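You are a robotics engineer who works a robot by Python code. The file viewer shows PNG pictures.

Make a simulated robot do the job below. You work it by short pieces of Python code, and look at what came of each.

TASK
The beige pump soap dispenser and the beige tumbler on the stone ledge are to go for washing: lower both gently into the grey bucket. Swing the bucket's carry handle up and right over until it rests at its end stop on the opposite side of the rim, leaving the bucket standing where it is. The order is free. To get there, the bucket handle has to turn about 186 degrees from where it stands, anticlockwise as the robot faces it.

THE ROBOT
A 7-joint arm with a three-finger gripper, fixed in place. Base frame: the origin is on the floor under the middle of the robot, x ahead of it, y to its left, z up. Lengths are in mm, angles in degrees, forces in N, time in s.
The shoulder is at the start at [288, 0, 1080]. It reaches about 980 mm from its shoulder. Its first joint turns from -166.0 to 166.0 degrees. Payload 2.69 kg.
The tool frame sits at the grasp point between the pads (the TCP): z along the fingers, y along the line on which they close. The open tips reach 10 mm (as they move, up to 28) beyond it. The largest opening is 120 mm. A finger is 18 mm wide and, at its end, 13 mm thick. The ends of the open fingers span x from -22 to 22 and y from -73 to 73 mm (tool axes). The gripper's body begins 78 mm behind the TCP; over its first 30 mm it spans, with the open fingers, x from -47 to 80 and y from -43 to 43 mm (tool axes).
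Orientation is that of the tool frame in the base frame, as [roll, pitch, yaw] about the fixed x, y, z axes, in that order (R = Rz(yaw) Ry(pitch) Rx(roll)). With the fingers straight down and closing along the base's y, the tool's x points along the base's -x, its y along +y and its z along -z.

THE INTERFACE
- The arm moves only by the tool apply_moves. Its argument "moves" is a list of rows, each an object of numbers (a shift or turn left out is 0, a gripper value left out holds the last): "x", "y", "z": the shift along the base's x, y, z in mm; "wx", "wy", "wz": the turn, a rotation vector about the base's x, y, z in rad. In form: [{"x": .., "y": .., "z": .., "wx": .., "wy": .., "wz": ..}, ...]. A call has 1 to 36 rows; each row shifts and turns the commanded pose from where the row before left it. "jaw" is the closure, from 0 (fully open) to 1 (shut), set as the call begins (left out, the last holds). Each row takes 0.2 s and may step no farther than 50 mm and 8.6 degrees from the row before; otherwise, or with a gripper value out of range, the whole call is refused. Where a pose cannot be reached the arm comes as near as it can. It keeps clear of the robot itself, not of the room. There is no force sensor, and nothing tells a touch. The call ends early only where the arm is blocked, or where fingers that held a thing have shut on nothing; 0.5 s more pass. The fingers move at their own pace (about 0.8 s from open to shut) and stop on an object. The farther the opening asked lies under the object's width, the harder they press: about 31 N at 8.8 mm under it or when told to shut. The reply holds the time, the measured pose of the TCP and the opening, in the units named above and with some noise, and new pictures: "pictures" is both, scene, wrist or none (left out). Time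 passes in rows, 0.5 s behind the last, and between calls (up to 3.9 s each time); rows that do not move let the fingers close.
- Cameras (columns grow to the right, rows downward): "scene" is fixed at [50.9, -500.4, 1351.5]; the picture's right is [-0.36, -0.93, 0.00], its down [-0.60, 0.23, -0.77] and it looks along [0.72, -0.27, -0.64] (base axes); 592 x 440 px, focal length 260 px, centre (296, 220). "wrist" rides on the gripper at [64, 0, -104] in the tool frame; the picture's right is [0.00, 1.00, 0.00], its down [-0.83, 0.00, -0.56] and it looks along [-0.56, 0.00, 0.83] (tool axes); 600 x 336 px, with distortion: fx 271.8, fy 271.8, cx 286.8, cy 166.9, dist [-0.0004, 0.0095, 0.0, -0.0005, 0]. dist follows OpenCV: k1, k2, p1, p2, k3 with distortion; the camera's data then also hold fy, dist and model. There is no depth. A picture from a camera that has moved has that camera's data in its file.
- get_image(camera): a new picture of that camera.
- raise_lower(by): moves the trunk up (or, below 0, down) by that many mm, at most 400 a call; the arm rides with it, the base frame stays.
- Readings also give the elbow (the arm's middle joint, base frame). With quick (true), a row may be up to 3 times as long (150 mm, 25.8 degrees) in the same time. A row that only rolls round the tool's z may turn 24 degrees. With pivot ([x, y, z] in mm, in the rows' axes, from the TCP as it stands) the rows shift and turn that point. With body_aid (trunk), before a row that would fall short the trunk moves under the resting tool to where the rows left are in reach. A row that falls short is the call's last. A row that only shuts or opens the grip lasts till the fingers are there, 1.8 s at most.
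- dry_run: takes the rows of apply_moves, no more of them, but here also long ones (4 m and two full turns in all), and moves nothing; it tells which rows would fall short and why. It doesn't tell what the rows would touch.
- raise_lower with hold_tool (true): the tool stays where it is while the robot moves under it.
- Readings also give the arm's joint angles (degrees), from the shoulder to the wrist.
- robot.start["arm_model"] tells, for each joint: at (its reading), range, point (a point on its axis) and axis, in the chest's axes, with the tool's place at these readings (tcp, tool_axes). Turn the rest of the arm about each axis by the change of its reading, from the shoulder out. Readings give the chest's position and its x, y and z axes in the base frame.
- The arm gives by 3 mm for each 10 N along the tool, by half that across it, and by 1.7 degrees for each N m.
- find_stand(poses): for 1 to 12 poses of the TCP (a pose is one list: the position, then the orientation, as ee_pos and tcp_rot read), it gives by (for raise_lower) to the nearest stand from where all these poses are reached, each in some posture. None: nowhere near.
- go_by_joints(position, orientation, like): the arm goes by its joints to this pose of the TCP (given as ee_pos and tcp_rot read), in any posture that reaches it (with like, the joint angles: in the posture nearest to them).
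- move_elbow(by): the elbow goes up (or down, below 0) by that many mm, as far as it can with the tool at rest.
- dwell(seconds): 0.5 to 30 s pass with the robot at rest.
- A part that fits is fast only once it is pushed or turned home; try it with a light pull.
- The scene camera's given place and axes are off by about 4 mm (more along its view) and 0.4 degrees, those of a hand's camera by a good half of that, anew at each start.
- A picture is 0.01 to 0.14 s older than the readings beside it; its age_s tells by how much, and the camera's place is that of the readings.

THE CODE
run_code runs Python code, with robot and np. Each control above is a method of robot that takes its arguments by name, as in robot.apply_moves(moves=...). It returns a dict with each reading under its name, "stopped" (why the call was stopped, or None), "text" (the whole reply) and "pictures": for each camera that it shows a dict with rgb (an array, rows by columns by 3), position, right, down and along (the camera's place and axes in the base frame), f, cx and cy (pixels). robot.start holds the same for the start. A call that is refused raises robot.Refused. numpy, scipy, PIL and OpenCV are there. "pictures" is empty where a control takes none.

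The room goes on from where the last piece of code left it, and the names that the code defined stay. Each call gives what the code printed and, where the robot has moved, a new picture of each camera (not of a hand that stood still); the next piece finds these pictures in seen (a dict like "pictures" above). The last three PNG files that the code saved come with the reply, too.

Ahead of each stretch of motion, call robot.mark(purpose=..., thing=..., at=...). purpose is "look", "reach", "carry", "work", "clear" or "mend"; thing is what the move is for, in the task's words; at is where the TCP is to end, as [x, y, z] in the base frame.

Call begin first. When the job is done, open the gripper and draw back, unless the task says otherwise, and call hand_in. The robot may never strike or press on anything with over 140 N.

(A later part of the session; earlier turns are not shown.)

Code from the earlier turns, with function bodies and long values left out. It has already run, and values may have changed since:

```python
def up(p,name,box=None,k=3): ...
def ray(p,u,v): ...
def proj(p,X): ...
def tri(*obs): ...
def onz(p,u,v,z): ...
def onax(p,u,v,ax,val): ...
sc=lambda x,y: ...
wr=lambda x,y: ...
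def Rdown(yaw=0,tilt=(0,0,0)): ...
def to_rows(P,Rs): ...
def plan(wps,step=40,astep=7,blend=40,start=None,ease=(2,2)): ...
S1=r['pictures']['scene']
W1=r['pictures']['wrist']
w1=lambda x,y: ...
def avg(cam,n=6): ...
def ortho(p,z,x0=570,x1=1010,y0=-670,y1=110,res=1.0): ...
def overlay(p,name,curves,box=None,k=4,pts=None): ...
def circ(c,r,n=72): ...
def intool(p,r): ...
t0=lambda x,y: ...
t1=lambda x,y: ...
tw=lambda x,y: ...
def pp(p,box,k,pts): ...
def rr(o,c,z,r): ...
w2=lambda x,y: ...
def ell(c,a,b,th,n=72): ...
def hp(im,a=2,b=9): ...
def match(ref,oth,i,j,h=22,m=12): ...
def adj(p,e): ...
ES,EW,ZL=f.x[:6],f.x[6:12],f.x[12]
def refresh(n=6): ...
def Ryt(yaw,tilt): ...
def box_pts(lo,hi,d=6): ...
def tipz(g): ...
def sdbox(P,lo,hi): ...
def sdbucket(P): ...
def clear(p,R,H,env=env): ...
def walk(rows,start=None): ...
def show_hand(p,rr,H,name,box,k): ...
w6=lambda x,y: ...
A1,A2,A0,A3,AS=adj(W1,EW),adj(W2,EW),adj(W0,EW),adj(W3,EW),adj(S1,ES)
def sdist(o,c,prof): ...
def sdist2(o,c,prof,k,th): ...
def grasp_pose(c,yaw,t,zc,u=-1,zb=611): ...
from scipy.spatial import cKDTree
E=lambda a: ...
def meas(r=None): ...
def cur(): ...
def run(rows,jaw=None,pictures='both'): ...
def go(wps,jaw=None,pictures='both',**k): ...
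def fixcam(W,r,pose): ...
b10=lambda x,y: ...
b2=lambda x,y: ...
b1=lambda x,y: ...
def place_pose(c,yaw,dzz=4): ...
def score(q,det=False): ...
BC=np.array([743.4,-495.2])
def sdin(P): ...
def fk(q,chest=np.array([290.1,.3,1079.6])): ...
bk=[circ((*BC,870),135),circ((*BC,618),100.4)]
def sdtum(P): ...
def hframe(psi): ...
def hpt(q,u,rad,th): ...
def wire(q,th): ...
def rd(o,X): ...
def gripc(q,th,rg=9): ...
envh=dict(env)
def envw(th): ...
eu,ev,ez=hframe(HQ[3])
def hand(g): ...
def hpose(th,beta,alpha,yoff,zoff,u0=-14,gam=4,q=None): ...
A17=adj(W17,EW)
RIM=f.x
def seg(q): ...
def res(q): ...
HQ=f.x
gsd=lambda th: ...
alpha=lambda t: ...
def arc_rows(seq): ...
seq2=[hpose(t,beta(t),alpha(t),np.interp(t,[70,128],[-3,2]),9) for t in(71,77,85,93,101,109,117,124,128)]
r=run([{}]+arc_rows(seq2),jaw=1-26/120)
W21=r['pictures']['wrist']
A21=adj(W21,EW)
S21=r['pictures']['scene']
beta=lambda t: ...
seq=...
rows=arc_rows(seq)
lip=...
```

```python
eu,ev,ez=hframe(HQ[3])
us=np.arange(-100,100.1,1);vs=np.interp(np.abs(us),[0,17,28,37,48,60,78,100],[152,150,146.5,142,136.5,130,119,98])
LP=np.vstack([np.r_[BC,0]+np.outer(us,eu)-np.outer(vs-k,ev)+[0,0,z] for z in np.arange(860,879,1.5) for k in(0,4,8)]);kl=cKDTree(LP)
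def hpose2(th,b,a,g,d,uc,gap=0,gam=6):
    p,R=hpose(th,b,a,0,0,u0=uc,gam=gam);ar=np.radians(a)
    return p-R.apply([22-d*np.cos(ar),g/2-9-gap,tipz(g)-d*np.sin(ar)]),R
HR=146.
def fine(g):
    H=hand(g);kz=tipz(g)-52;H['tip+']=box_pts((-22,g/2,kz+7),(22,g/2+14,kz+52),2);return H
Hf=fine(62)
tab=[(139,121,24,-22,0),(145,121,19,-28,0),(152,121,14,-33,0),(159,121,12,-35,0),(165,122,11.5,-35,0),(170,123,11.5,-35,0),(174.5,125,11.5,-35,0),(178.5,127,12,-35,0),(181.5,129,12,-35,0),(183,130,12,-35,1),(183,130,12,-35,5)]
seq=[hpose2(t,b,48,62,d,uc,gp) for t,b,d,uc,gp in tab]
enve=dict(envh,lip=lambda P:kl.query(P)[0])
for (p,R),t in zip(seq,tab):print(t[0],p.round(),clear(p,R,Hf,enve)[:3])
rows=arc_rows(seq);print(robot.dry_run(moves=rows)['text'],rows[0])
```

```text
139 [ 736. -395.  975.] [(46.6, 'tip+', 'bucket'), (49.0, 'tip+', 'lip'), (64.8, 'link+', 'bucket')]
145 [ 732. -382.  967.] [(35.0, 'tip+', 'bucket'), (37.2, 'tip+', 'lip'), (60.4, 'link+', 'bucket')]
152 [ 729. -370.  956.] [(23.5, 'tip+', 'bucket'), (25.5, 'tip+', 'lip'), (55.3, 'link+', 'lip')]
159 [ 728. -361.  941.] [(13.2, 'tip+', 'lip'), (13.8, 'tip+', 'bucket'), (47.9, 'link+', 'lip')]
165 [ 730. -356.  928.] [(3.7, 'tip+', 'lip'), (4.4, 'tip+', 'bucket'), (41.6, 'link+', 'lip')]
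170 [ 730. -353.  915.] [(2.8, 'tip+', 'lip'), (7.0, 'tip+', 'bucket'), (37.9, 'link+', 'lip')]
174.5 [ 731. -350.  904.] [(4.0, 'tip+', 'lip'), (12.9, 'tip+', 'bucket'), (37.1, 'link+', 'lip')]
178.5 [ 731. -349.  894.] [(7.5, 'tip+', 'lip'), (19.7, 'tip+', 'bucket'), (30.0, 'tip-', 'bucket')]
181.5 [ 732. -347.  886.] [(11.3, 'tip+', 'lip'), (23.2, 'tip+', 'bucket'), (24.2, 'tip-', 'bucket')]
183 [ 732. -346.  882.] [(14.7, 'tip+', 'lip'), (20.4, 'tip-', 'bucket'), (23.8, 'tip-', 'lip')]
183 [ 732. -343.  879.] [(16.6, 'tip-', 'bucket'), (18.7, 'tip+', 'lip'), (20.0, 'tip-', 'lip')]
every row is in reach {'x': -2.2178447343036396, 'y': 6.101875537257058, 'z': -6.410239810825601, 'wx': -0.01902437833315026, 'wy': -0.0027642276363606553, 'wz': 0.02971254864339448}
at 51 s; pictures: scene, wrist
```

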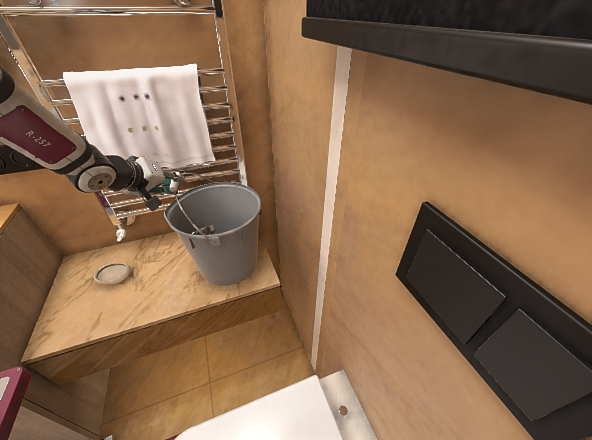

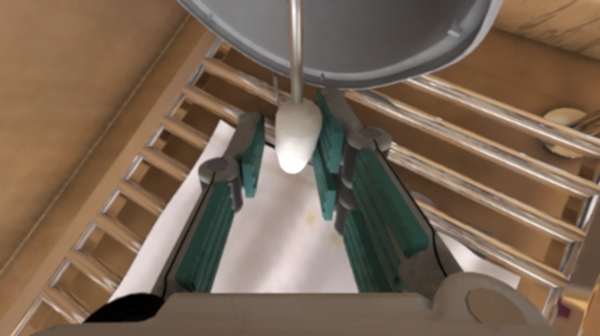

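```python
for b,d,uc in((120,10,-42),(116,10,-42),(118,9,-43),(118,12,-45)):
    print(b,d,uc,[clear(*hpose2(t,b,48,62,d,uc),{'t':Hf['tip+']},enve)[0][0] for t in(160,163,166,169,172,175)])
tab=[(139,120,24,-24,0),(145,120,19,-31,0),(151,119,14,-38,0),(156,118,11,-42,0),(159,118,10,-43,0)]
seq=[hpose2(t,b,48,62,d,uc,gp) for t,b,d,uc,gp in tab]
assert min(clear(p,R,Hf,enve)[0][0] for p,R in seq)>10
r=run(arc_rows(seq),jaw=1-62/120);r22=r;W22=r['pictures']['wrist'];A22=adj(W22,EW);S22=r['pictures']['scene']
lipc=np.r_[BC,877]+np.outer(us,eu)-np.outer(vs,ev)
p,R=cur();edge=R.apply([[22,31,tipz(62)-40],[22,31,tipz(62)],[-22,31,tipz(62)]])+p
overlay(A22,'b.png',[wire(HQ,159)[90:330]]+gripc(HQ,159)+[lipc[30:],edge],(180,0,460,240),5);overlay(adj(S22,ES),'a.png',[wire(HQ,159)],(110,150,290,300),7)
```

```text
120 10 -42 [15.6, 10.7, 6.2, 6.9, 8.1, 9.0]
116 10 -42 [16.8, 11.4, 7.0, 7.8, 8.9, 9.8]
118 9 -43 [17.4, 12.3, 7.8, 8.3, 9.4, 10.2]
118 12 -45 [14.9, 9.7, 6.4, 7.8, 9.0, 9.9]
5 rows None
time_s: 52.9
ee_pos: [722.0, -358.8, 945.1]
tcp_rot: [-143.4, 38.0, -160.3]
finger_gap: 62.3
joint angles: [78.6, 36.0, 41.5, 130.3, 11.1, -28.8, -72.4]
elbow: [365.7, -244.4, 1380.5]
joints allow a turn about the tool's z of: [340.0, -250.0]
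trunk travel left (down, up): [-377.0, 209.0]
chest position: [289.3, 0.1, 1080.3]
chest axes: [[1.0, 0.0, -0.0009], [0.0, 1.0, 0.0005], [0.0009, -0.0005, 1.0]]
dev [1.5 1.6 2.3] [0.08 0.18 0.11]
at 53 s; pictures: scene, wrist, b.png, a.png
```

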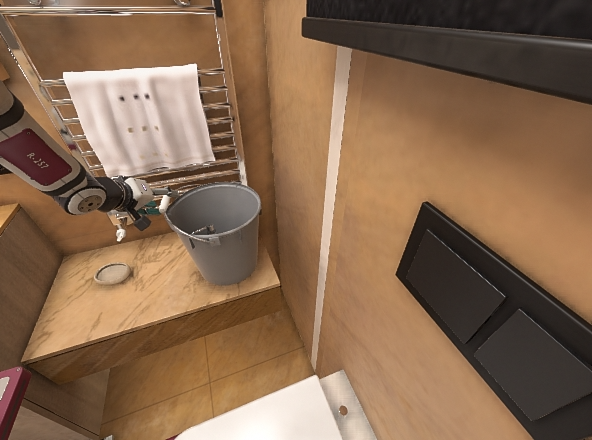

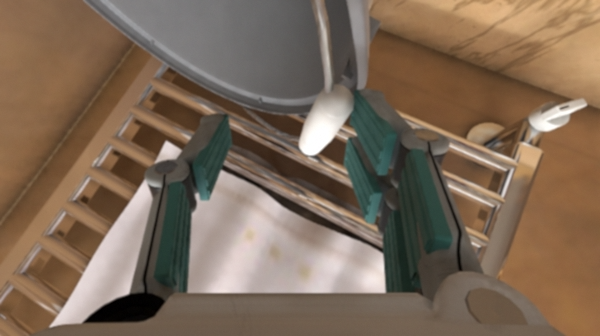

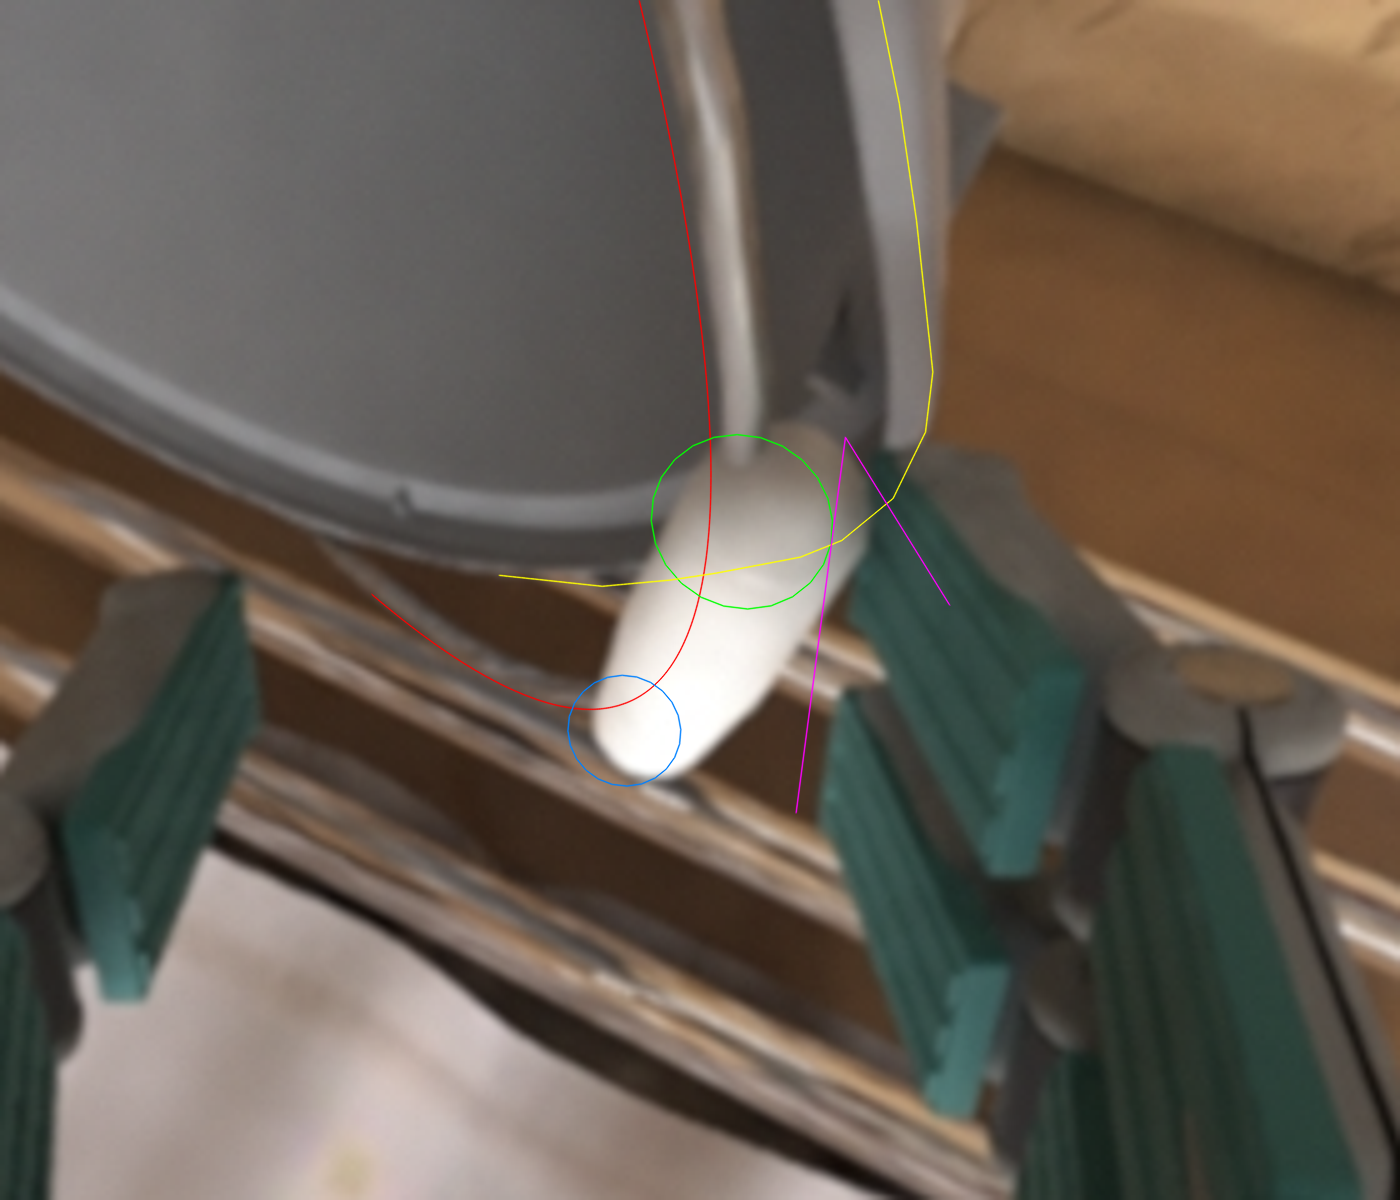

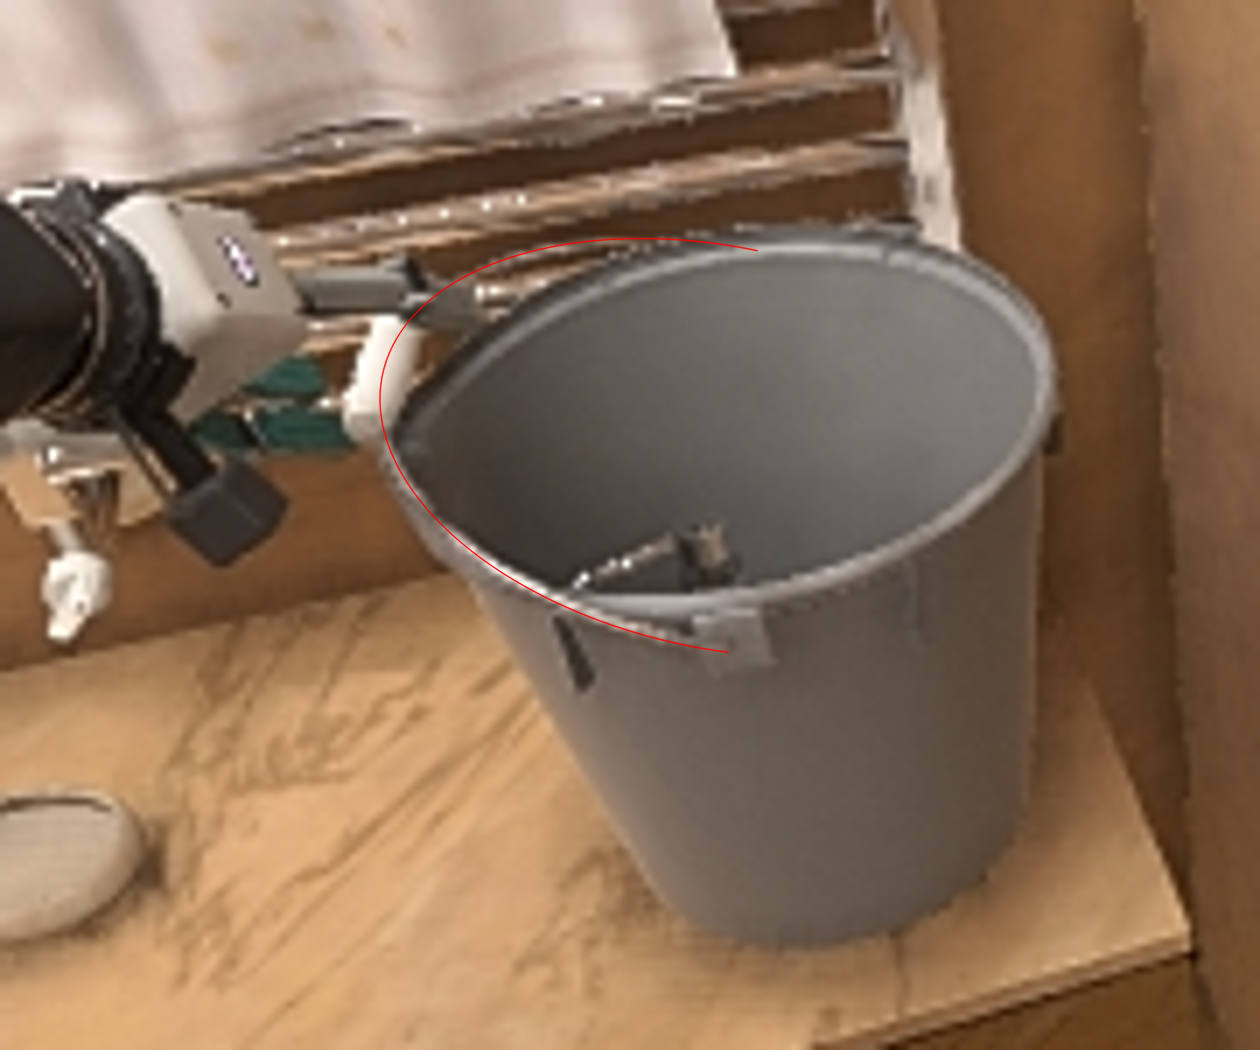

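```python
tab=[(162,119,12,-43,0),(166,120,12.5,-43,0),(170.5,122,13,-42,0),(175,125,14,-41,0),(178.5,127,15,-40,0),(181,129,15,-40,0),(183,130,15,-40,0),(184.5,130,14,-40,2),(185,130,12,-40,5)]
seq=[hpose2(t,b,48,62,d,uc,gp) for t,b,d,uc,gp in tab]
print([clear(p,R,Hf,enve)[0] for p,R in seq])
assert min(clear(p,R,Hf,enve)[0][0] for p,R in seq)>4
r=run(arc_rows(seq));r23=r;W23=r['pictures']['wrist'];A23=adj(W23,EW);S23=r['pictures']['scene']
overlay(A23,'b.png',[wire(HQ,183)[90:330]]+gripc(HQ,183)+[lipc[30:]],(180,0,460,240),5);overlay(adj(S23,ES),'a.png',[wire(HQ,183)],(110,150,290,300),7)
```

```text
[(10.8, 'tip+', 'lip'), (4.7, 'tip+', 'lip'), (5.6, 'tip+', 'lip'), (6.0, 'tip+', 'lip'), (8.3, 'tip+', 'lip'), (11.1, 'tip+', 'lip'), (14.2, 'tip+', 'lip'), (14.4, 'tip-', 'bucket'), (11.1, 'tip-', 'bucket')]
9 rows None
time_s: 55.3
ee_pos: [726.3, -343.7, 872.7]
tcp_rot: [-132.0, 30.5, -153.6]
finger_gap: 62.3
joint angles: [66.4, 46.8, 33.2, 132.7, 13.9, -51.5, -81.7]
elbow: [431.0, -274.0, 1322.0]
joints allow a turn about the tool's z of: [340.0, -240.0]
trunk travel left (down, up): [-377.0, 209.0]
chest position: [289.4, -0.0, 1080.3]
chest axes: [[1.0, 0.0, -0.0009], [0.0, 1.0, 0.0006], [0.0009, -0.0006, 1.0]]
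dev [-0.7 -0.9 -1.4] [ 0.15 -0.04  0.14]
at 55 s; pictures: scene, wrist, b.png, a.png
```

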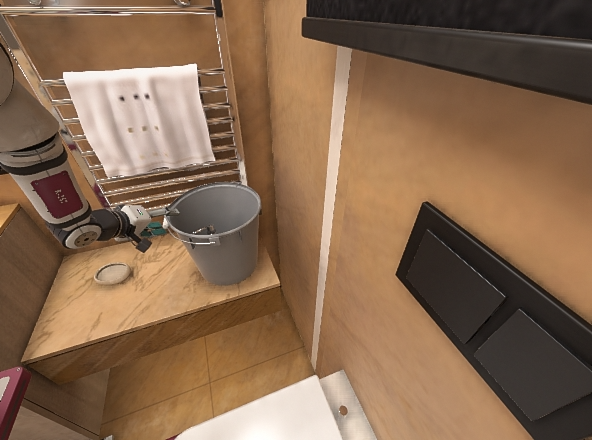

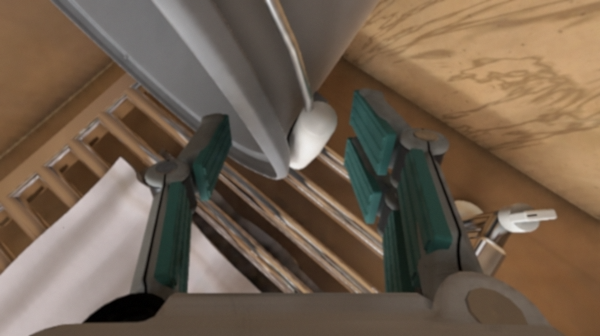

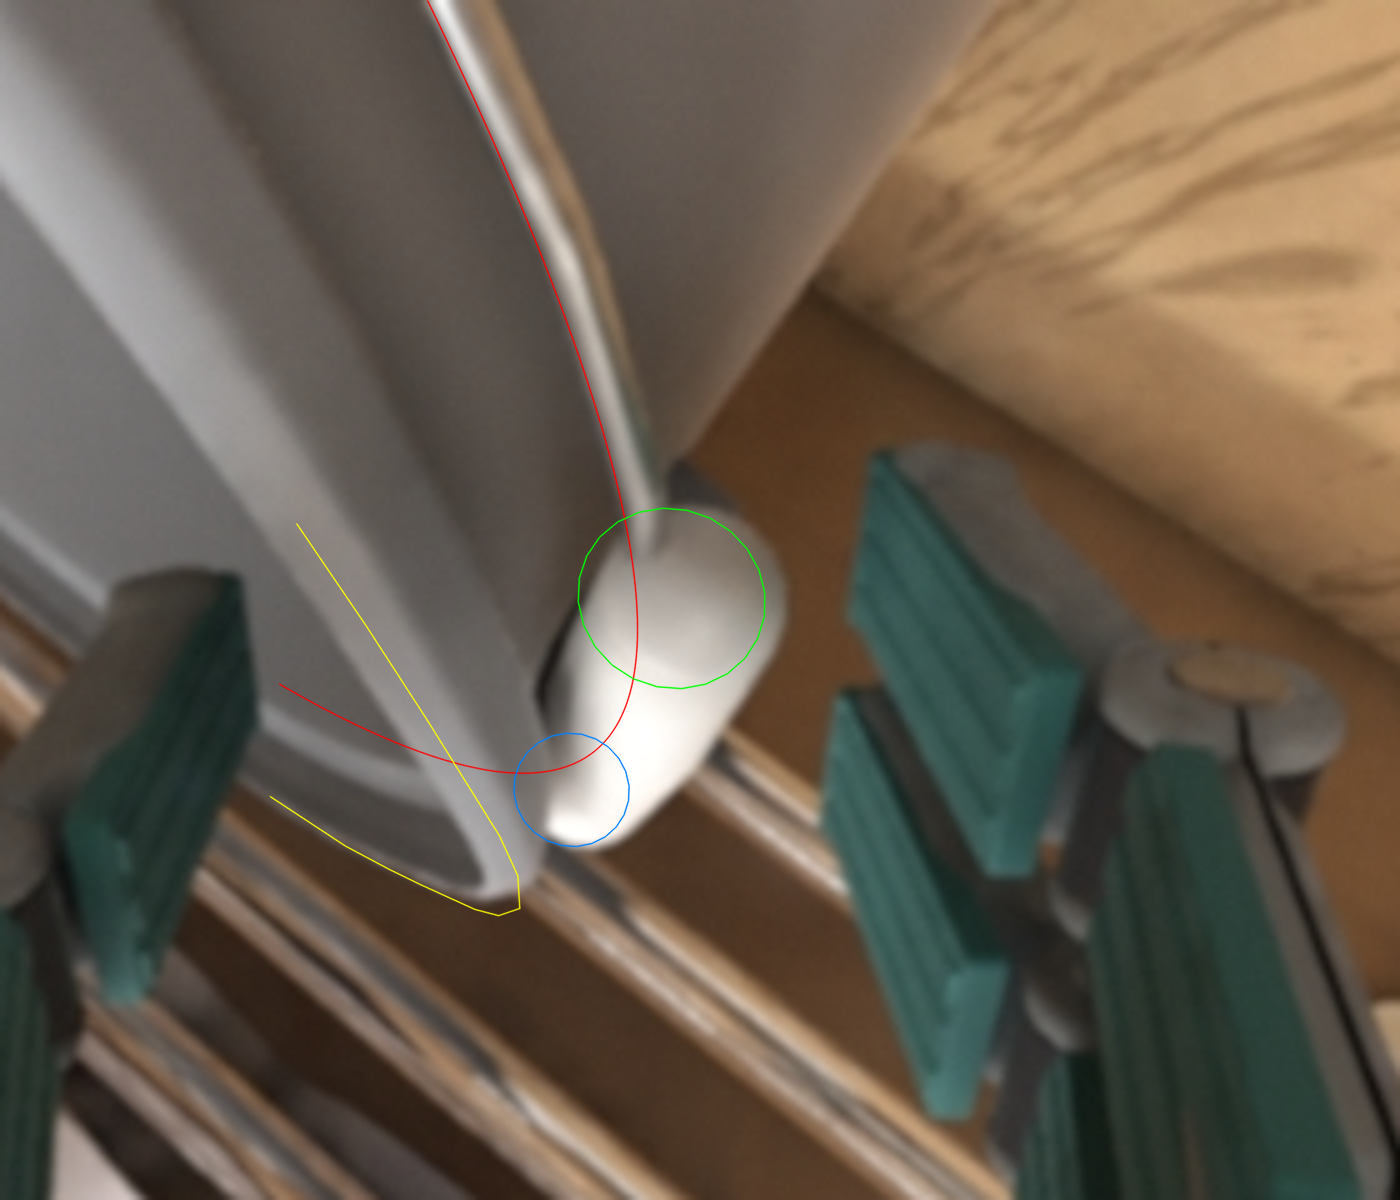

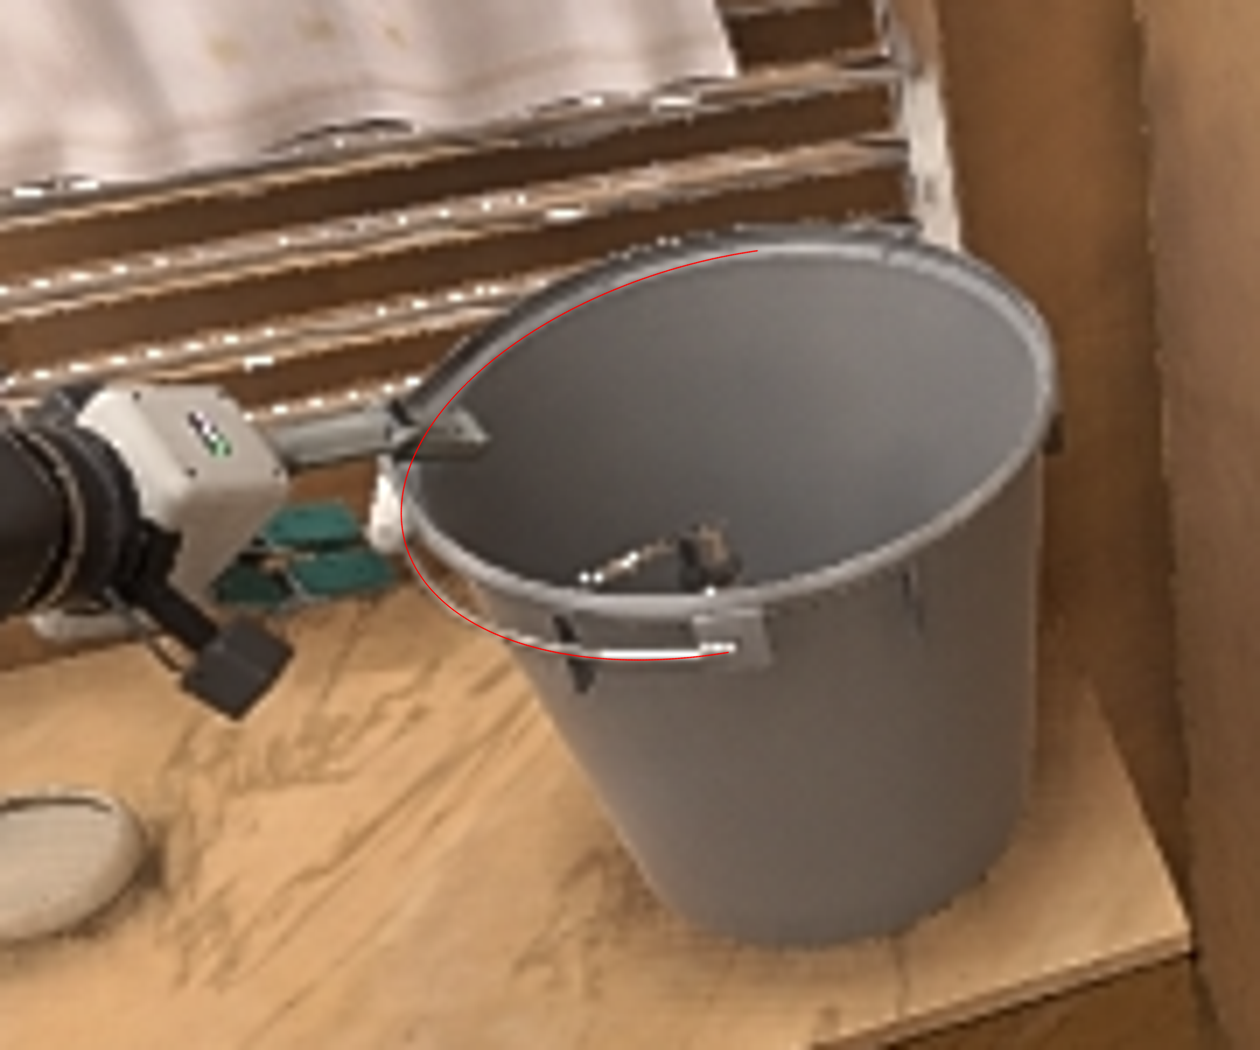

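```python
p,R=cur()
wps=[(p-R.apply([0,0,55])+[0,0,12],R),((640,-350,1030),Ryt(-15,12))]
rows=plan(wps,step=42,astep=7.5,blend=30)
m=min(clear(p_,R_,hand(g),dict(enve,grip=gsd(183),wire=envw(183)['wire']))[0] for p_,R_ in [cur()]+walk(rows) for g in(62,90,120));print(m,robot.dry_run(moves=rows)['text']);assert m[0]>5
robot.mark(purpose='clear',thing="bucket's carry handle",at=[640,-350,1030])
r=run(rows,jaw=0);W24=r['pictures']['wrist'];S24=r['pictures']['scene']
up(W24,'b.png',None,3)
a=np.asarray(S1['rgb'])[150:300,60:290];b=np.asarray(S24['rgb'])[150:300,60:290]
up({'rgb':np.vstack([a,b])},'a.png',None,4)
```

```text
(6.2, 'tip+', 'grip') every row is in reach
11 rows None
time_s: 59.1
ee_pos: [642.0, -349.8, 1029.9]
tcp_rot: [180.0, 12.0, 165.1]
finger_gap: 120.2
joint angles: [12.1, 22.6, -44.5, 110.0, 31.7, 48.0, -58.4]
elbow: [456.4, -65.7, 1432.7]
joints allow a turn about the tool's z of: [260.0, -130.0]
trunk travel left (down, up): [-377.0, 209.0]
chest position: [289.4, 0.2, 1080.3]
chest axes: [[1.0, 0.0, -0.0009], [0.0, 1.0, 0.0003], [0.0009, -0.0003, 1.0]]
dev [ 2.   0.2 -0.1] [-0.  -0.   0.1]
at 59 s; pictures: scene, wrist, b.png, a.png
```

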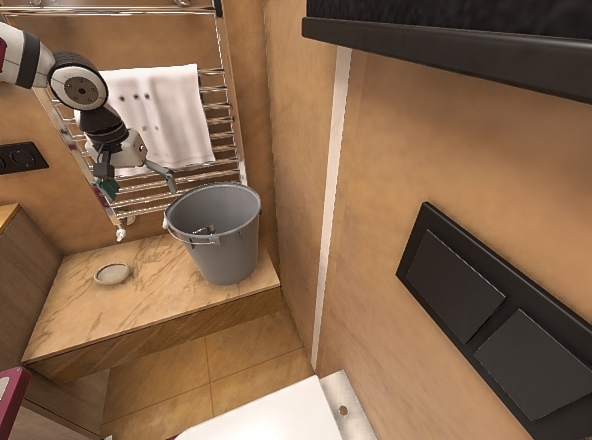

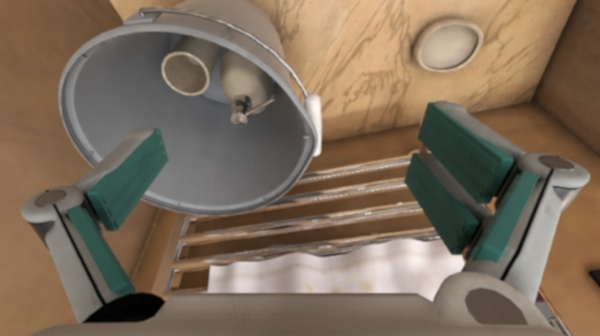

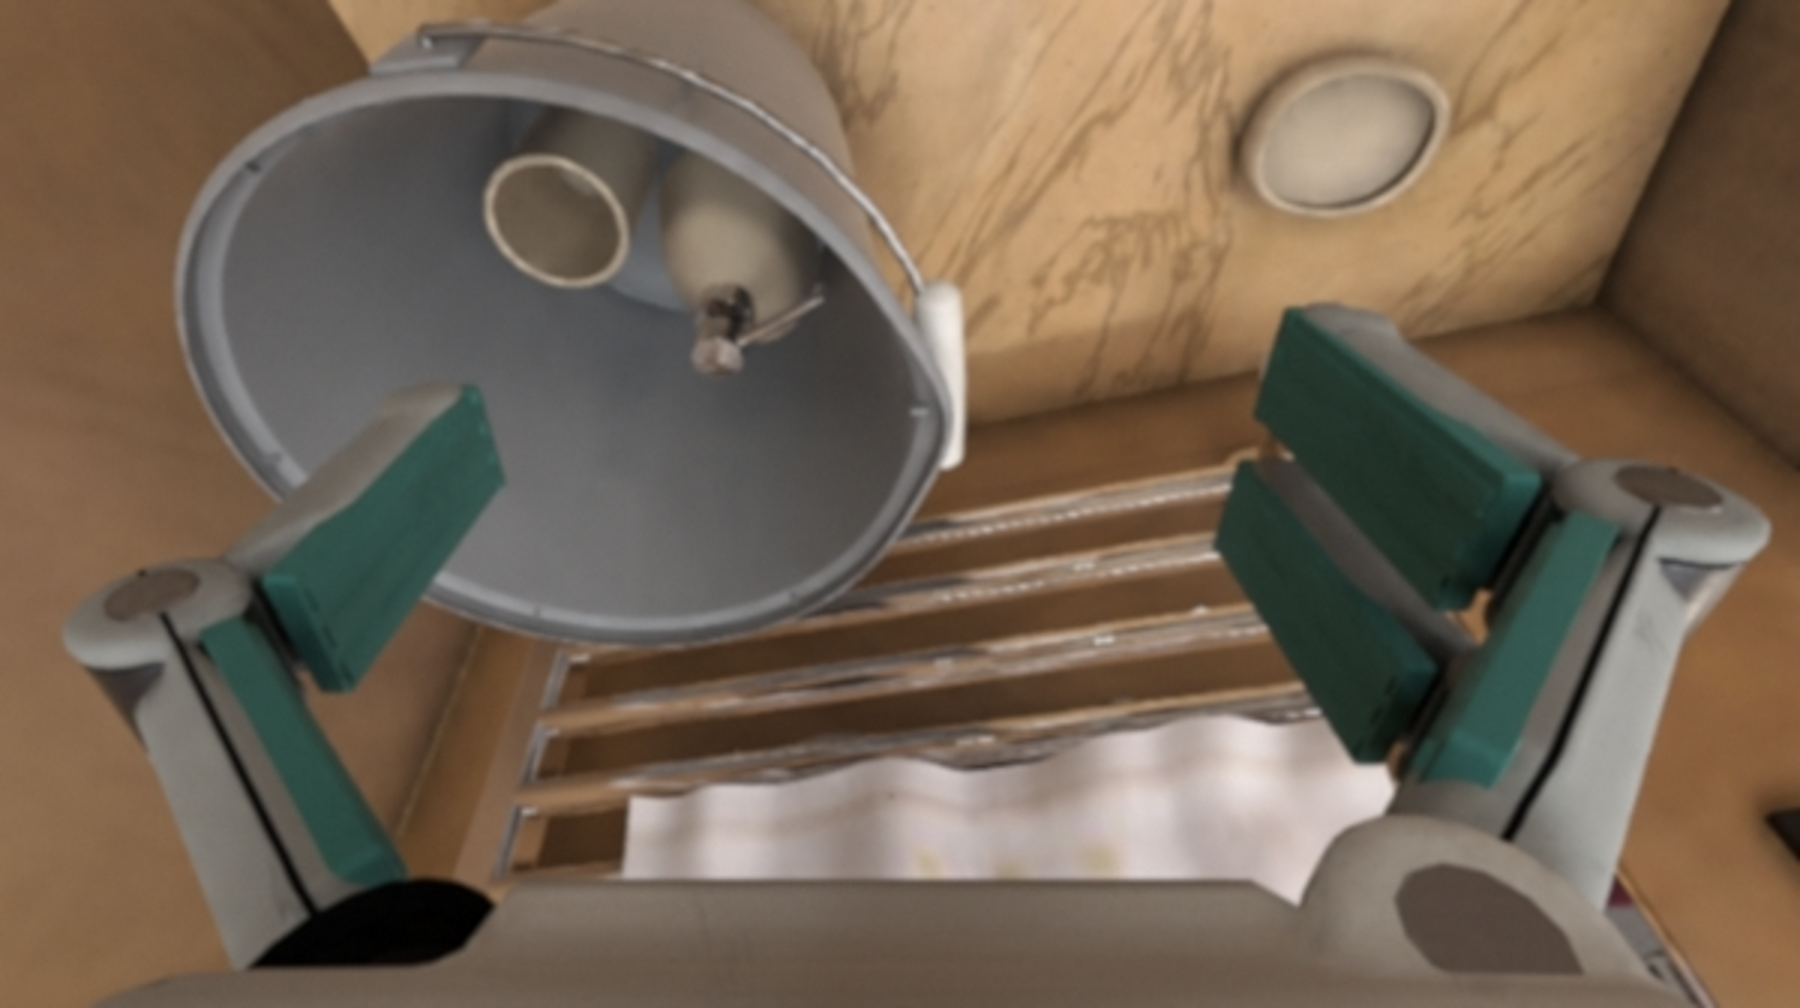

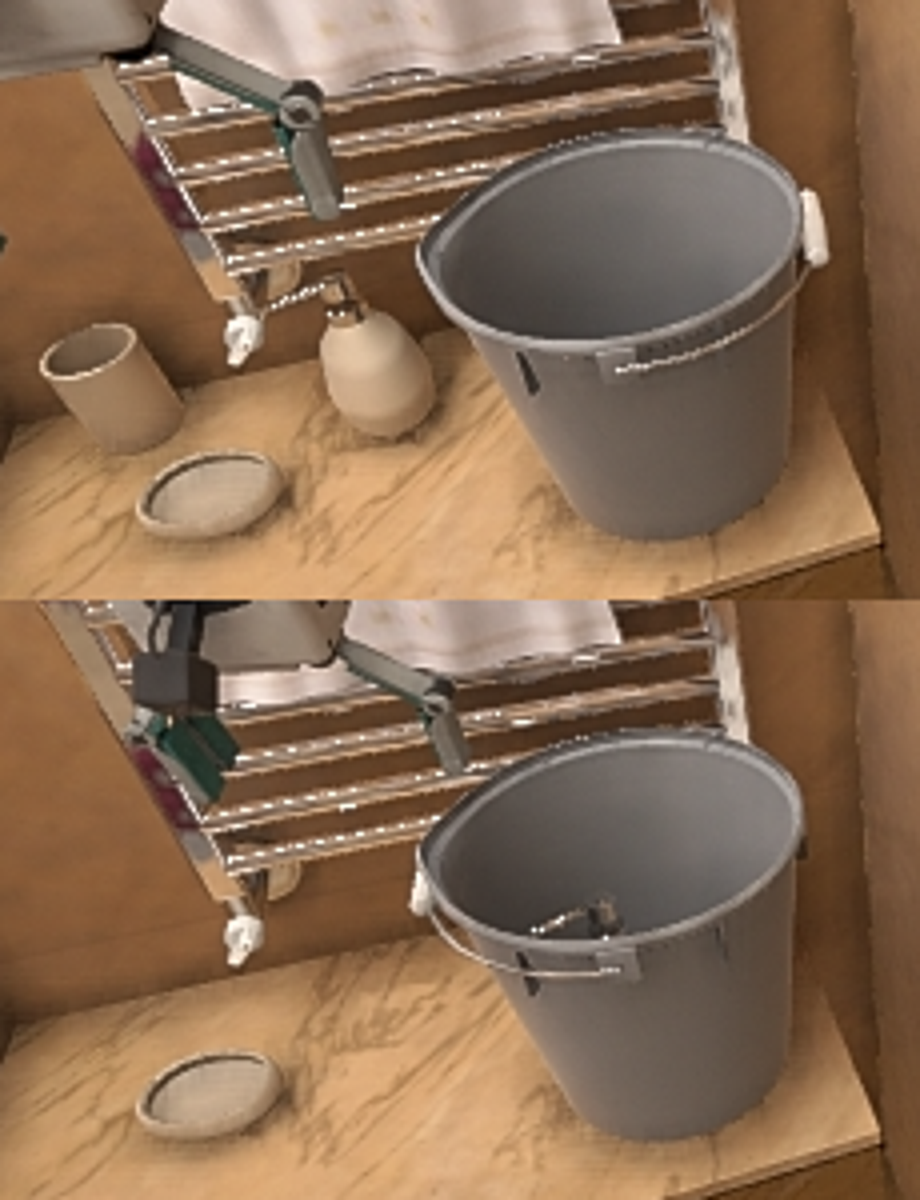

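Request:
hand_in()

```text
Handed in.
```

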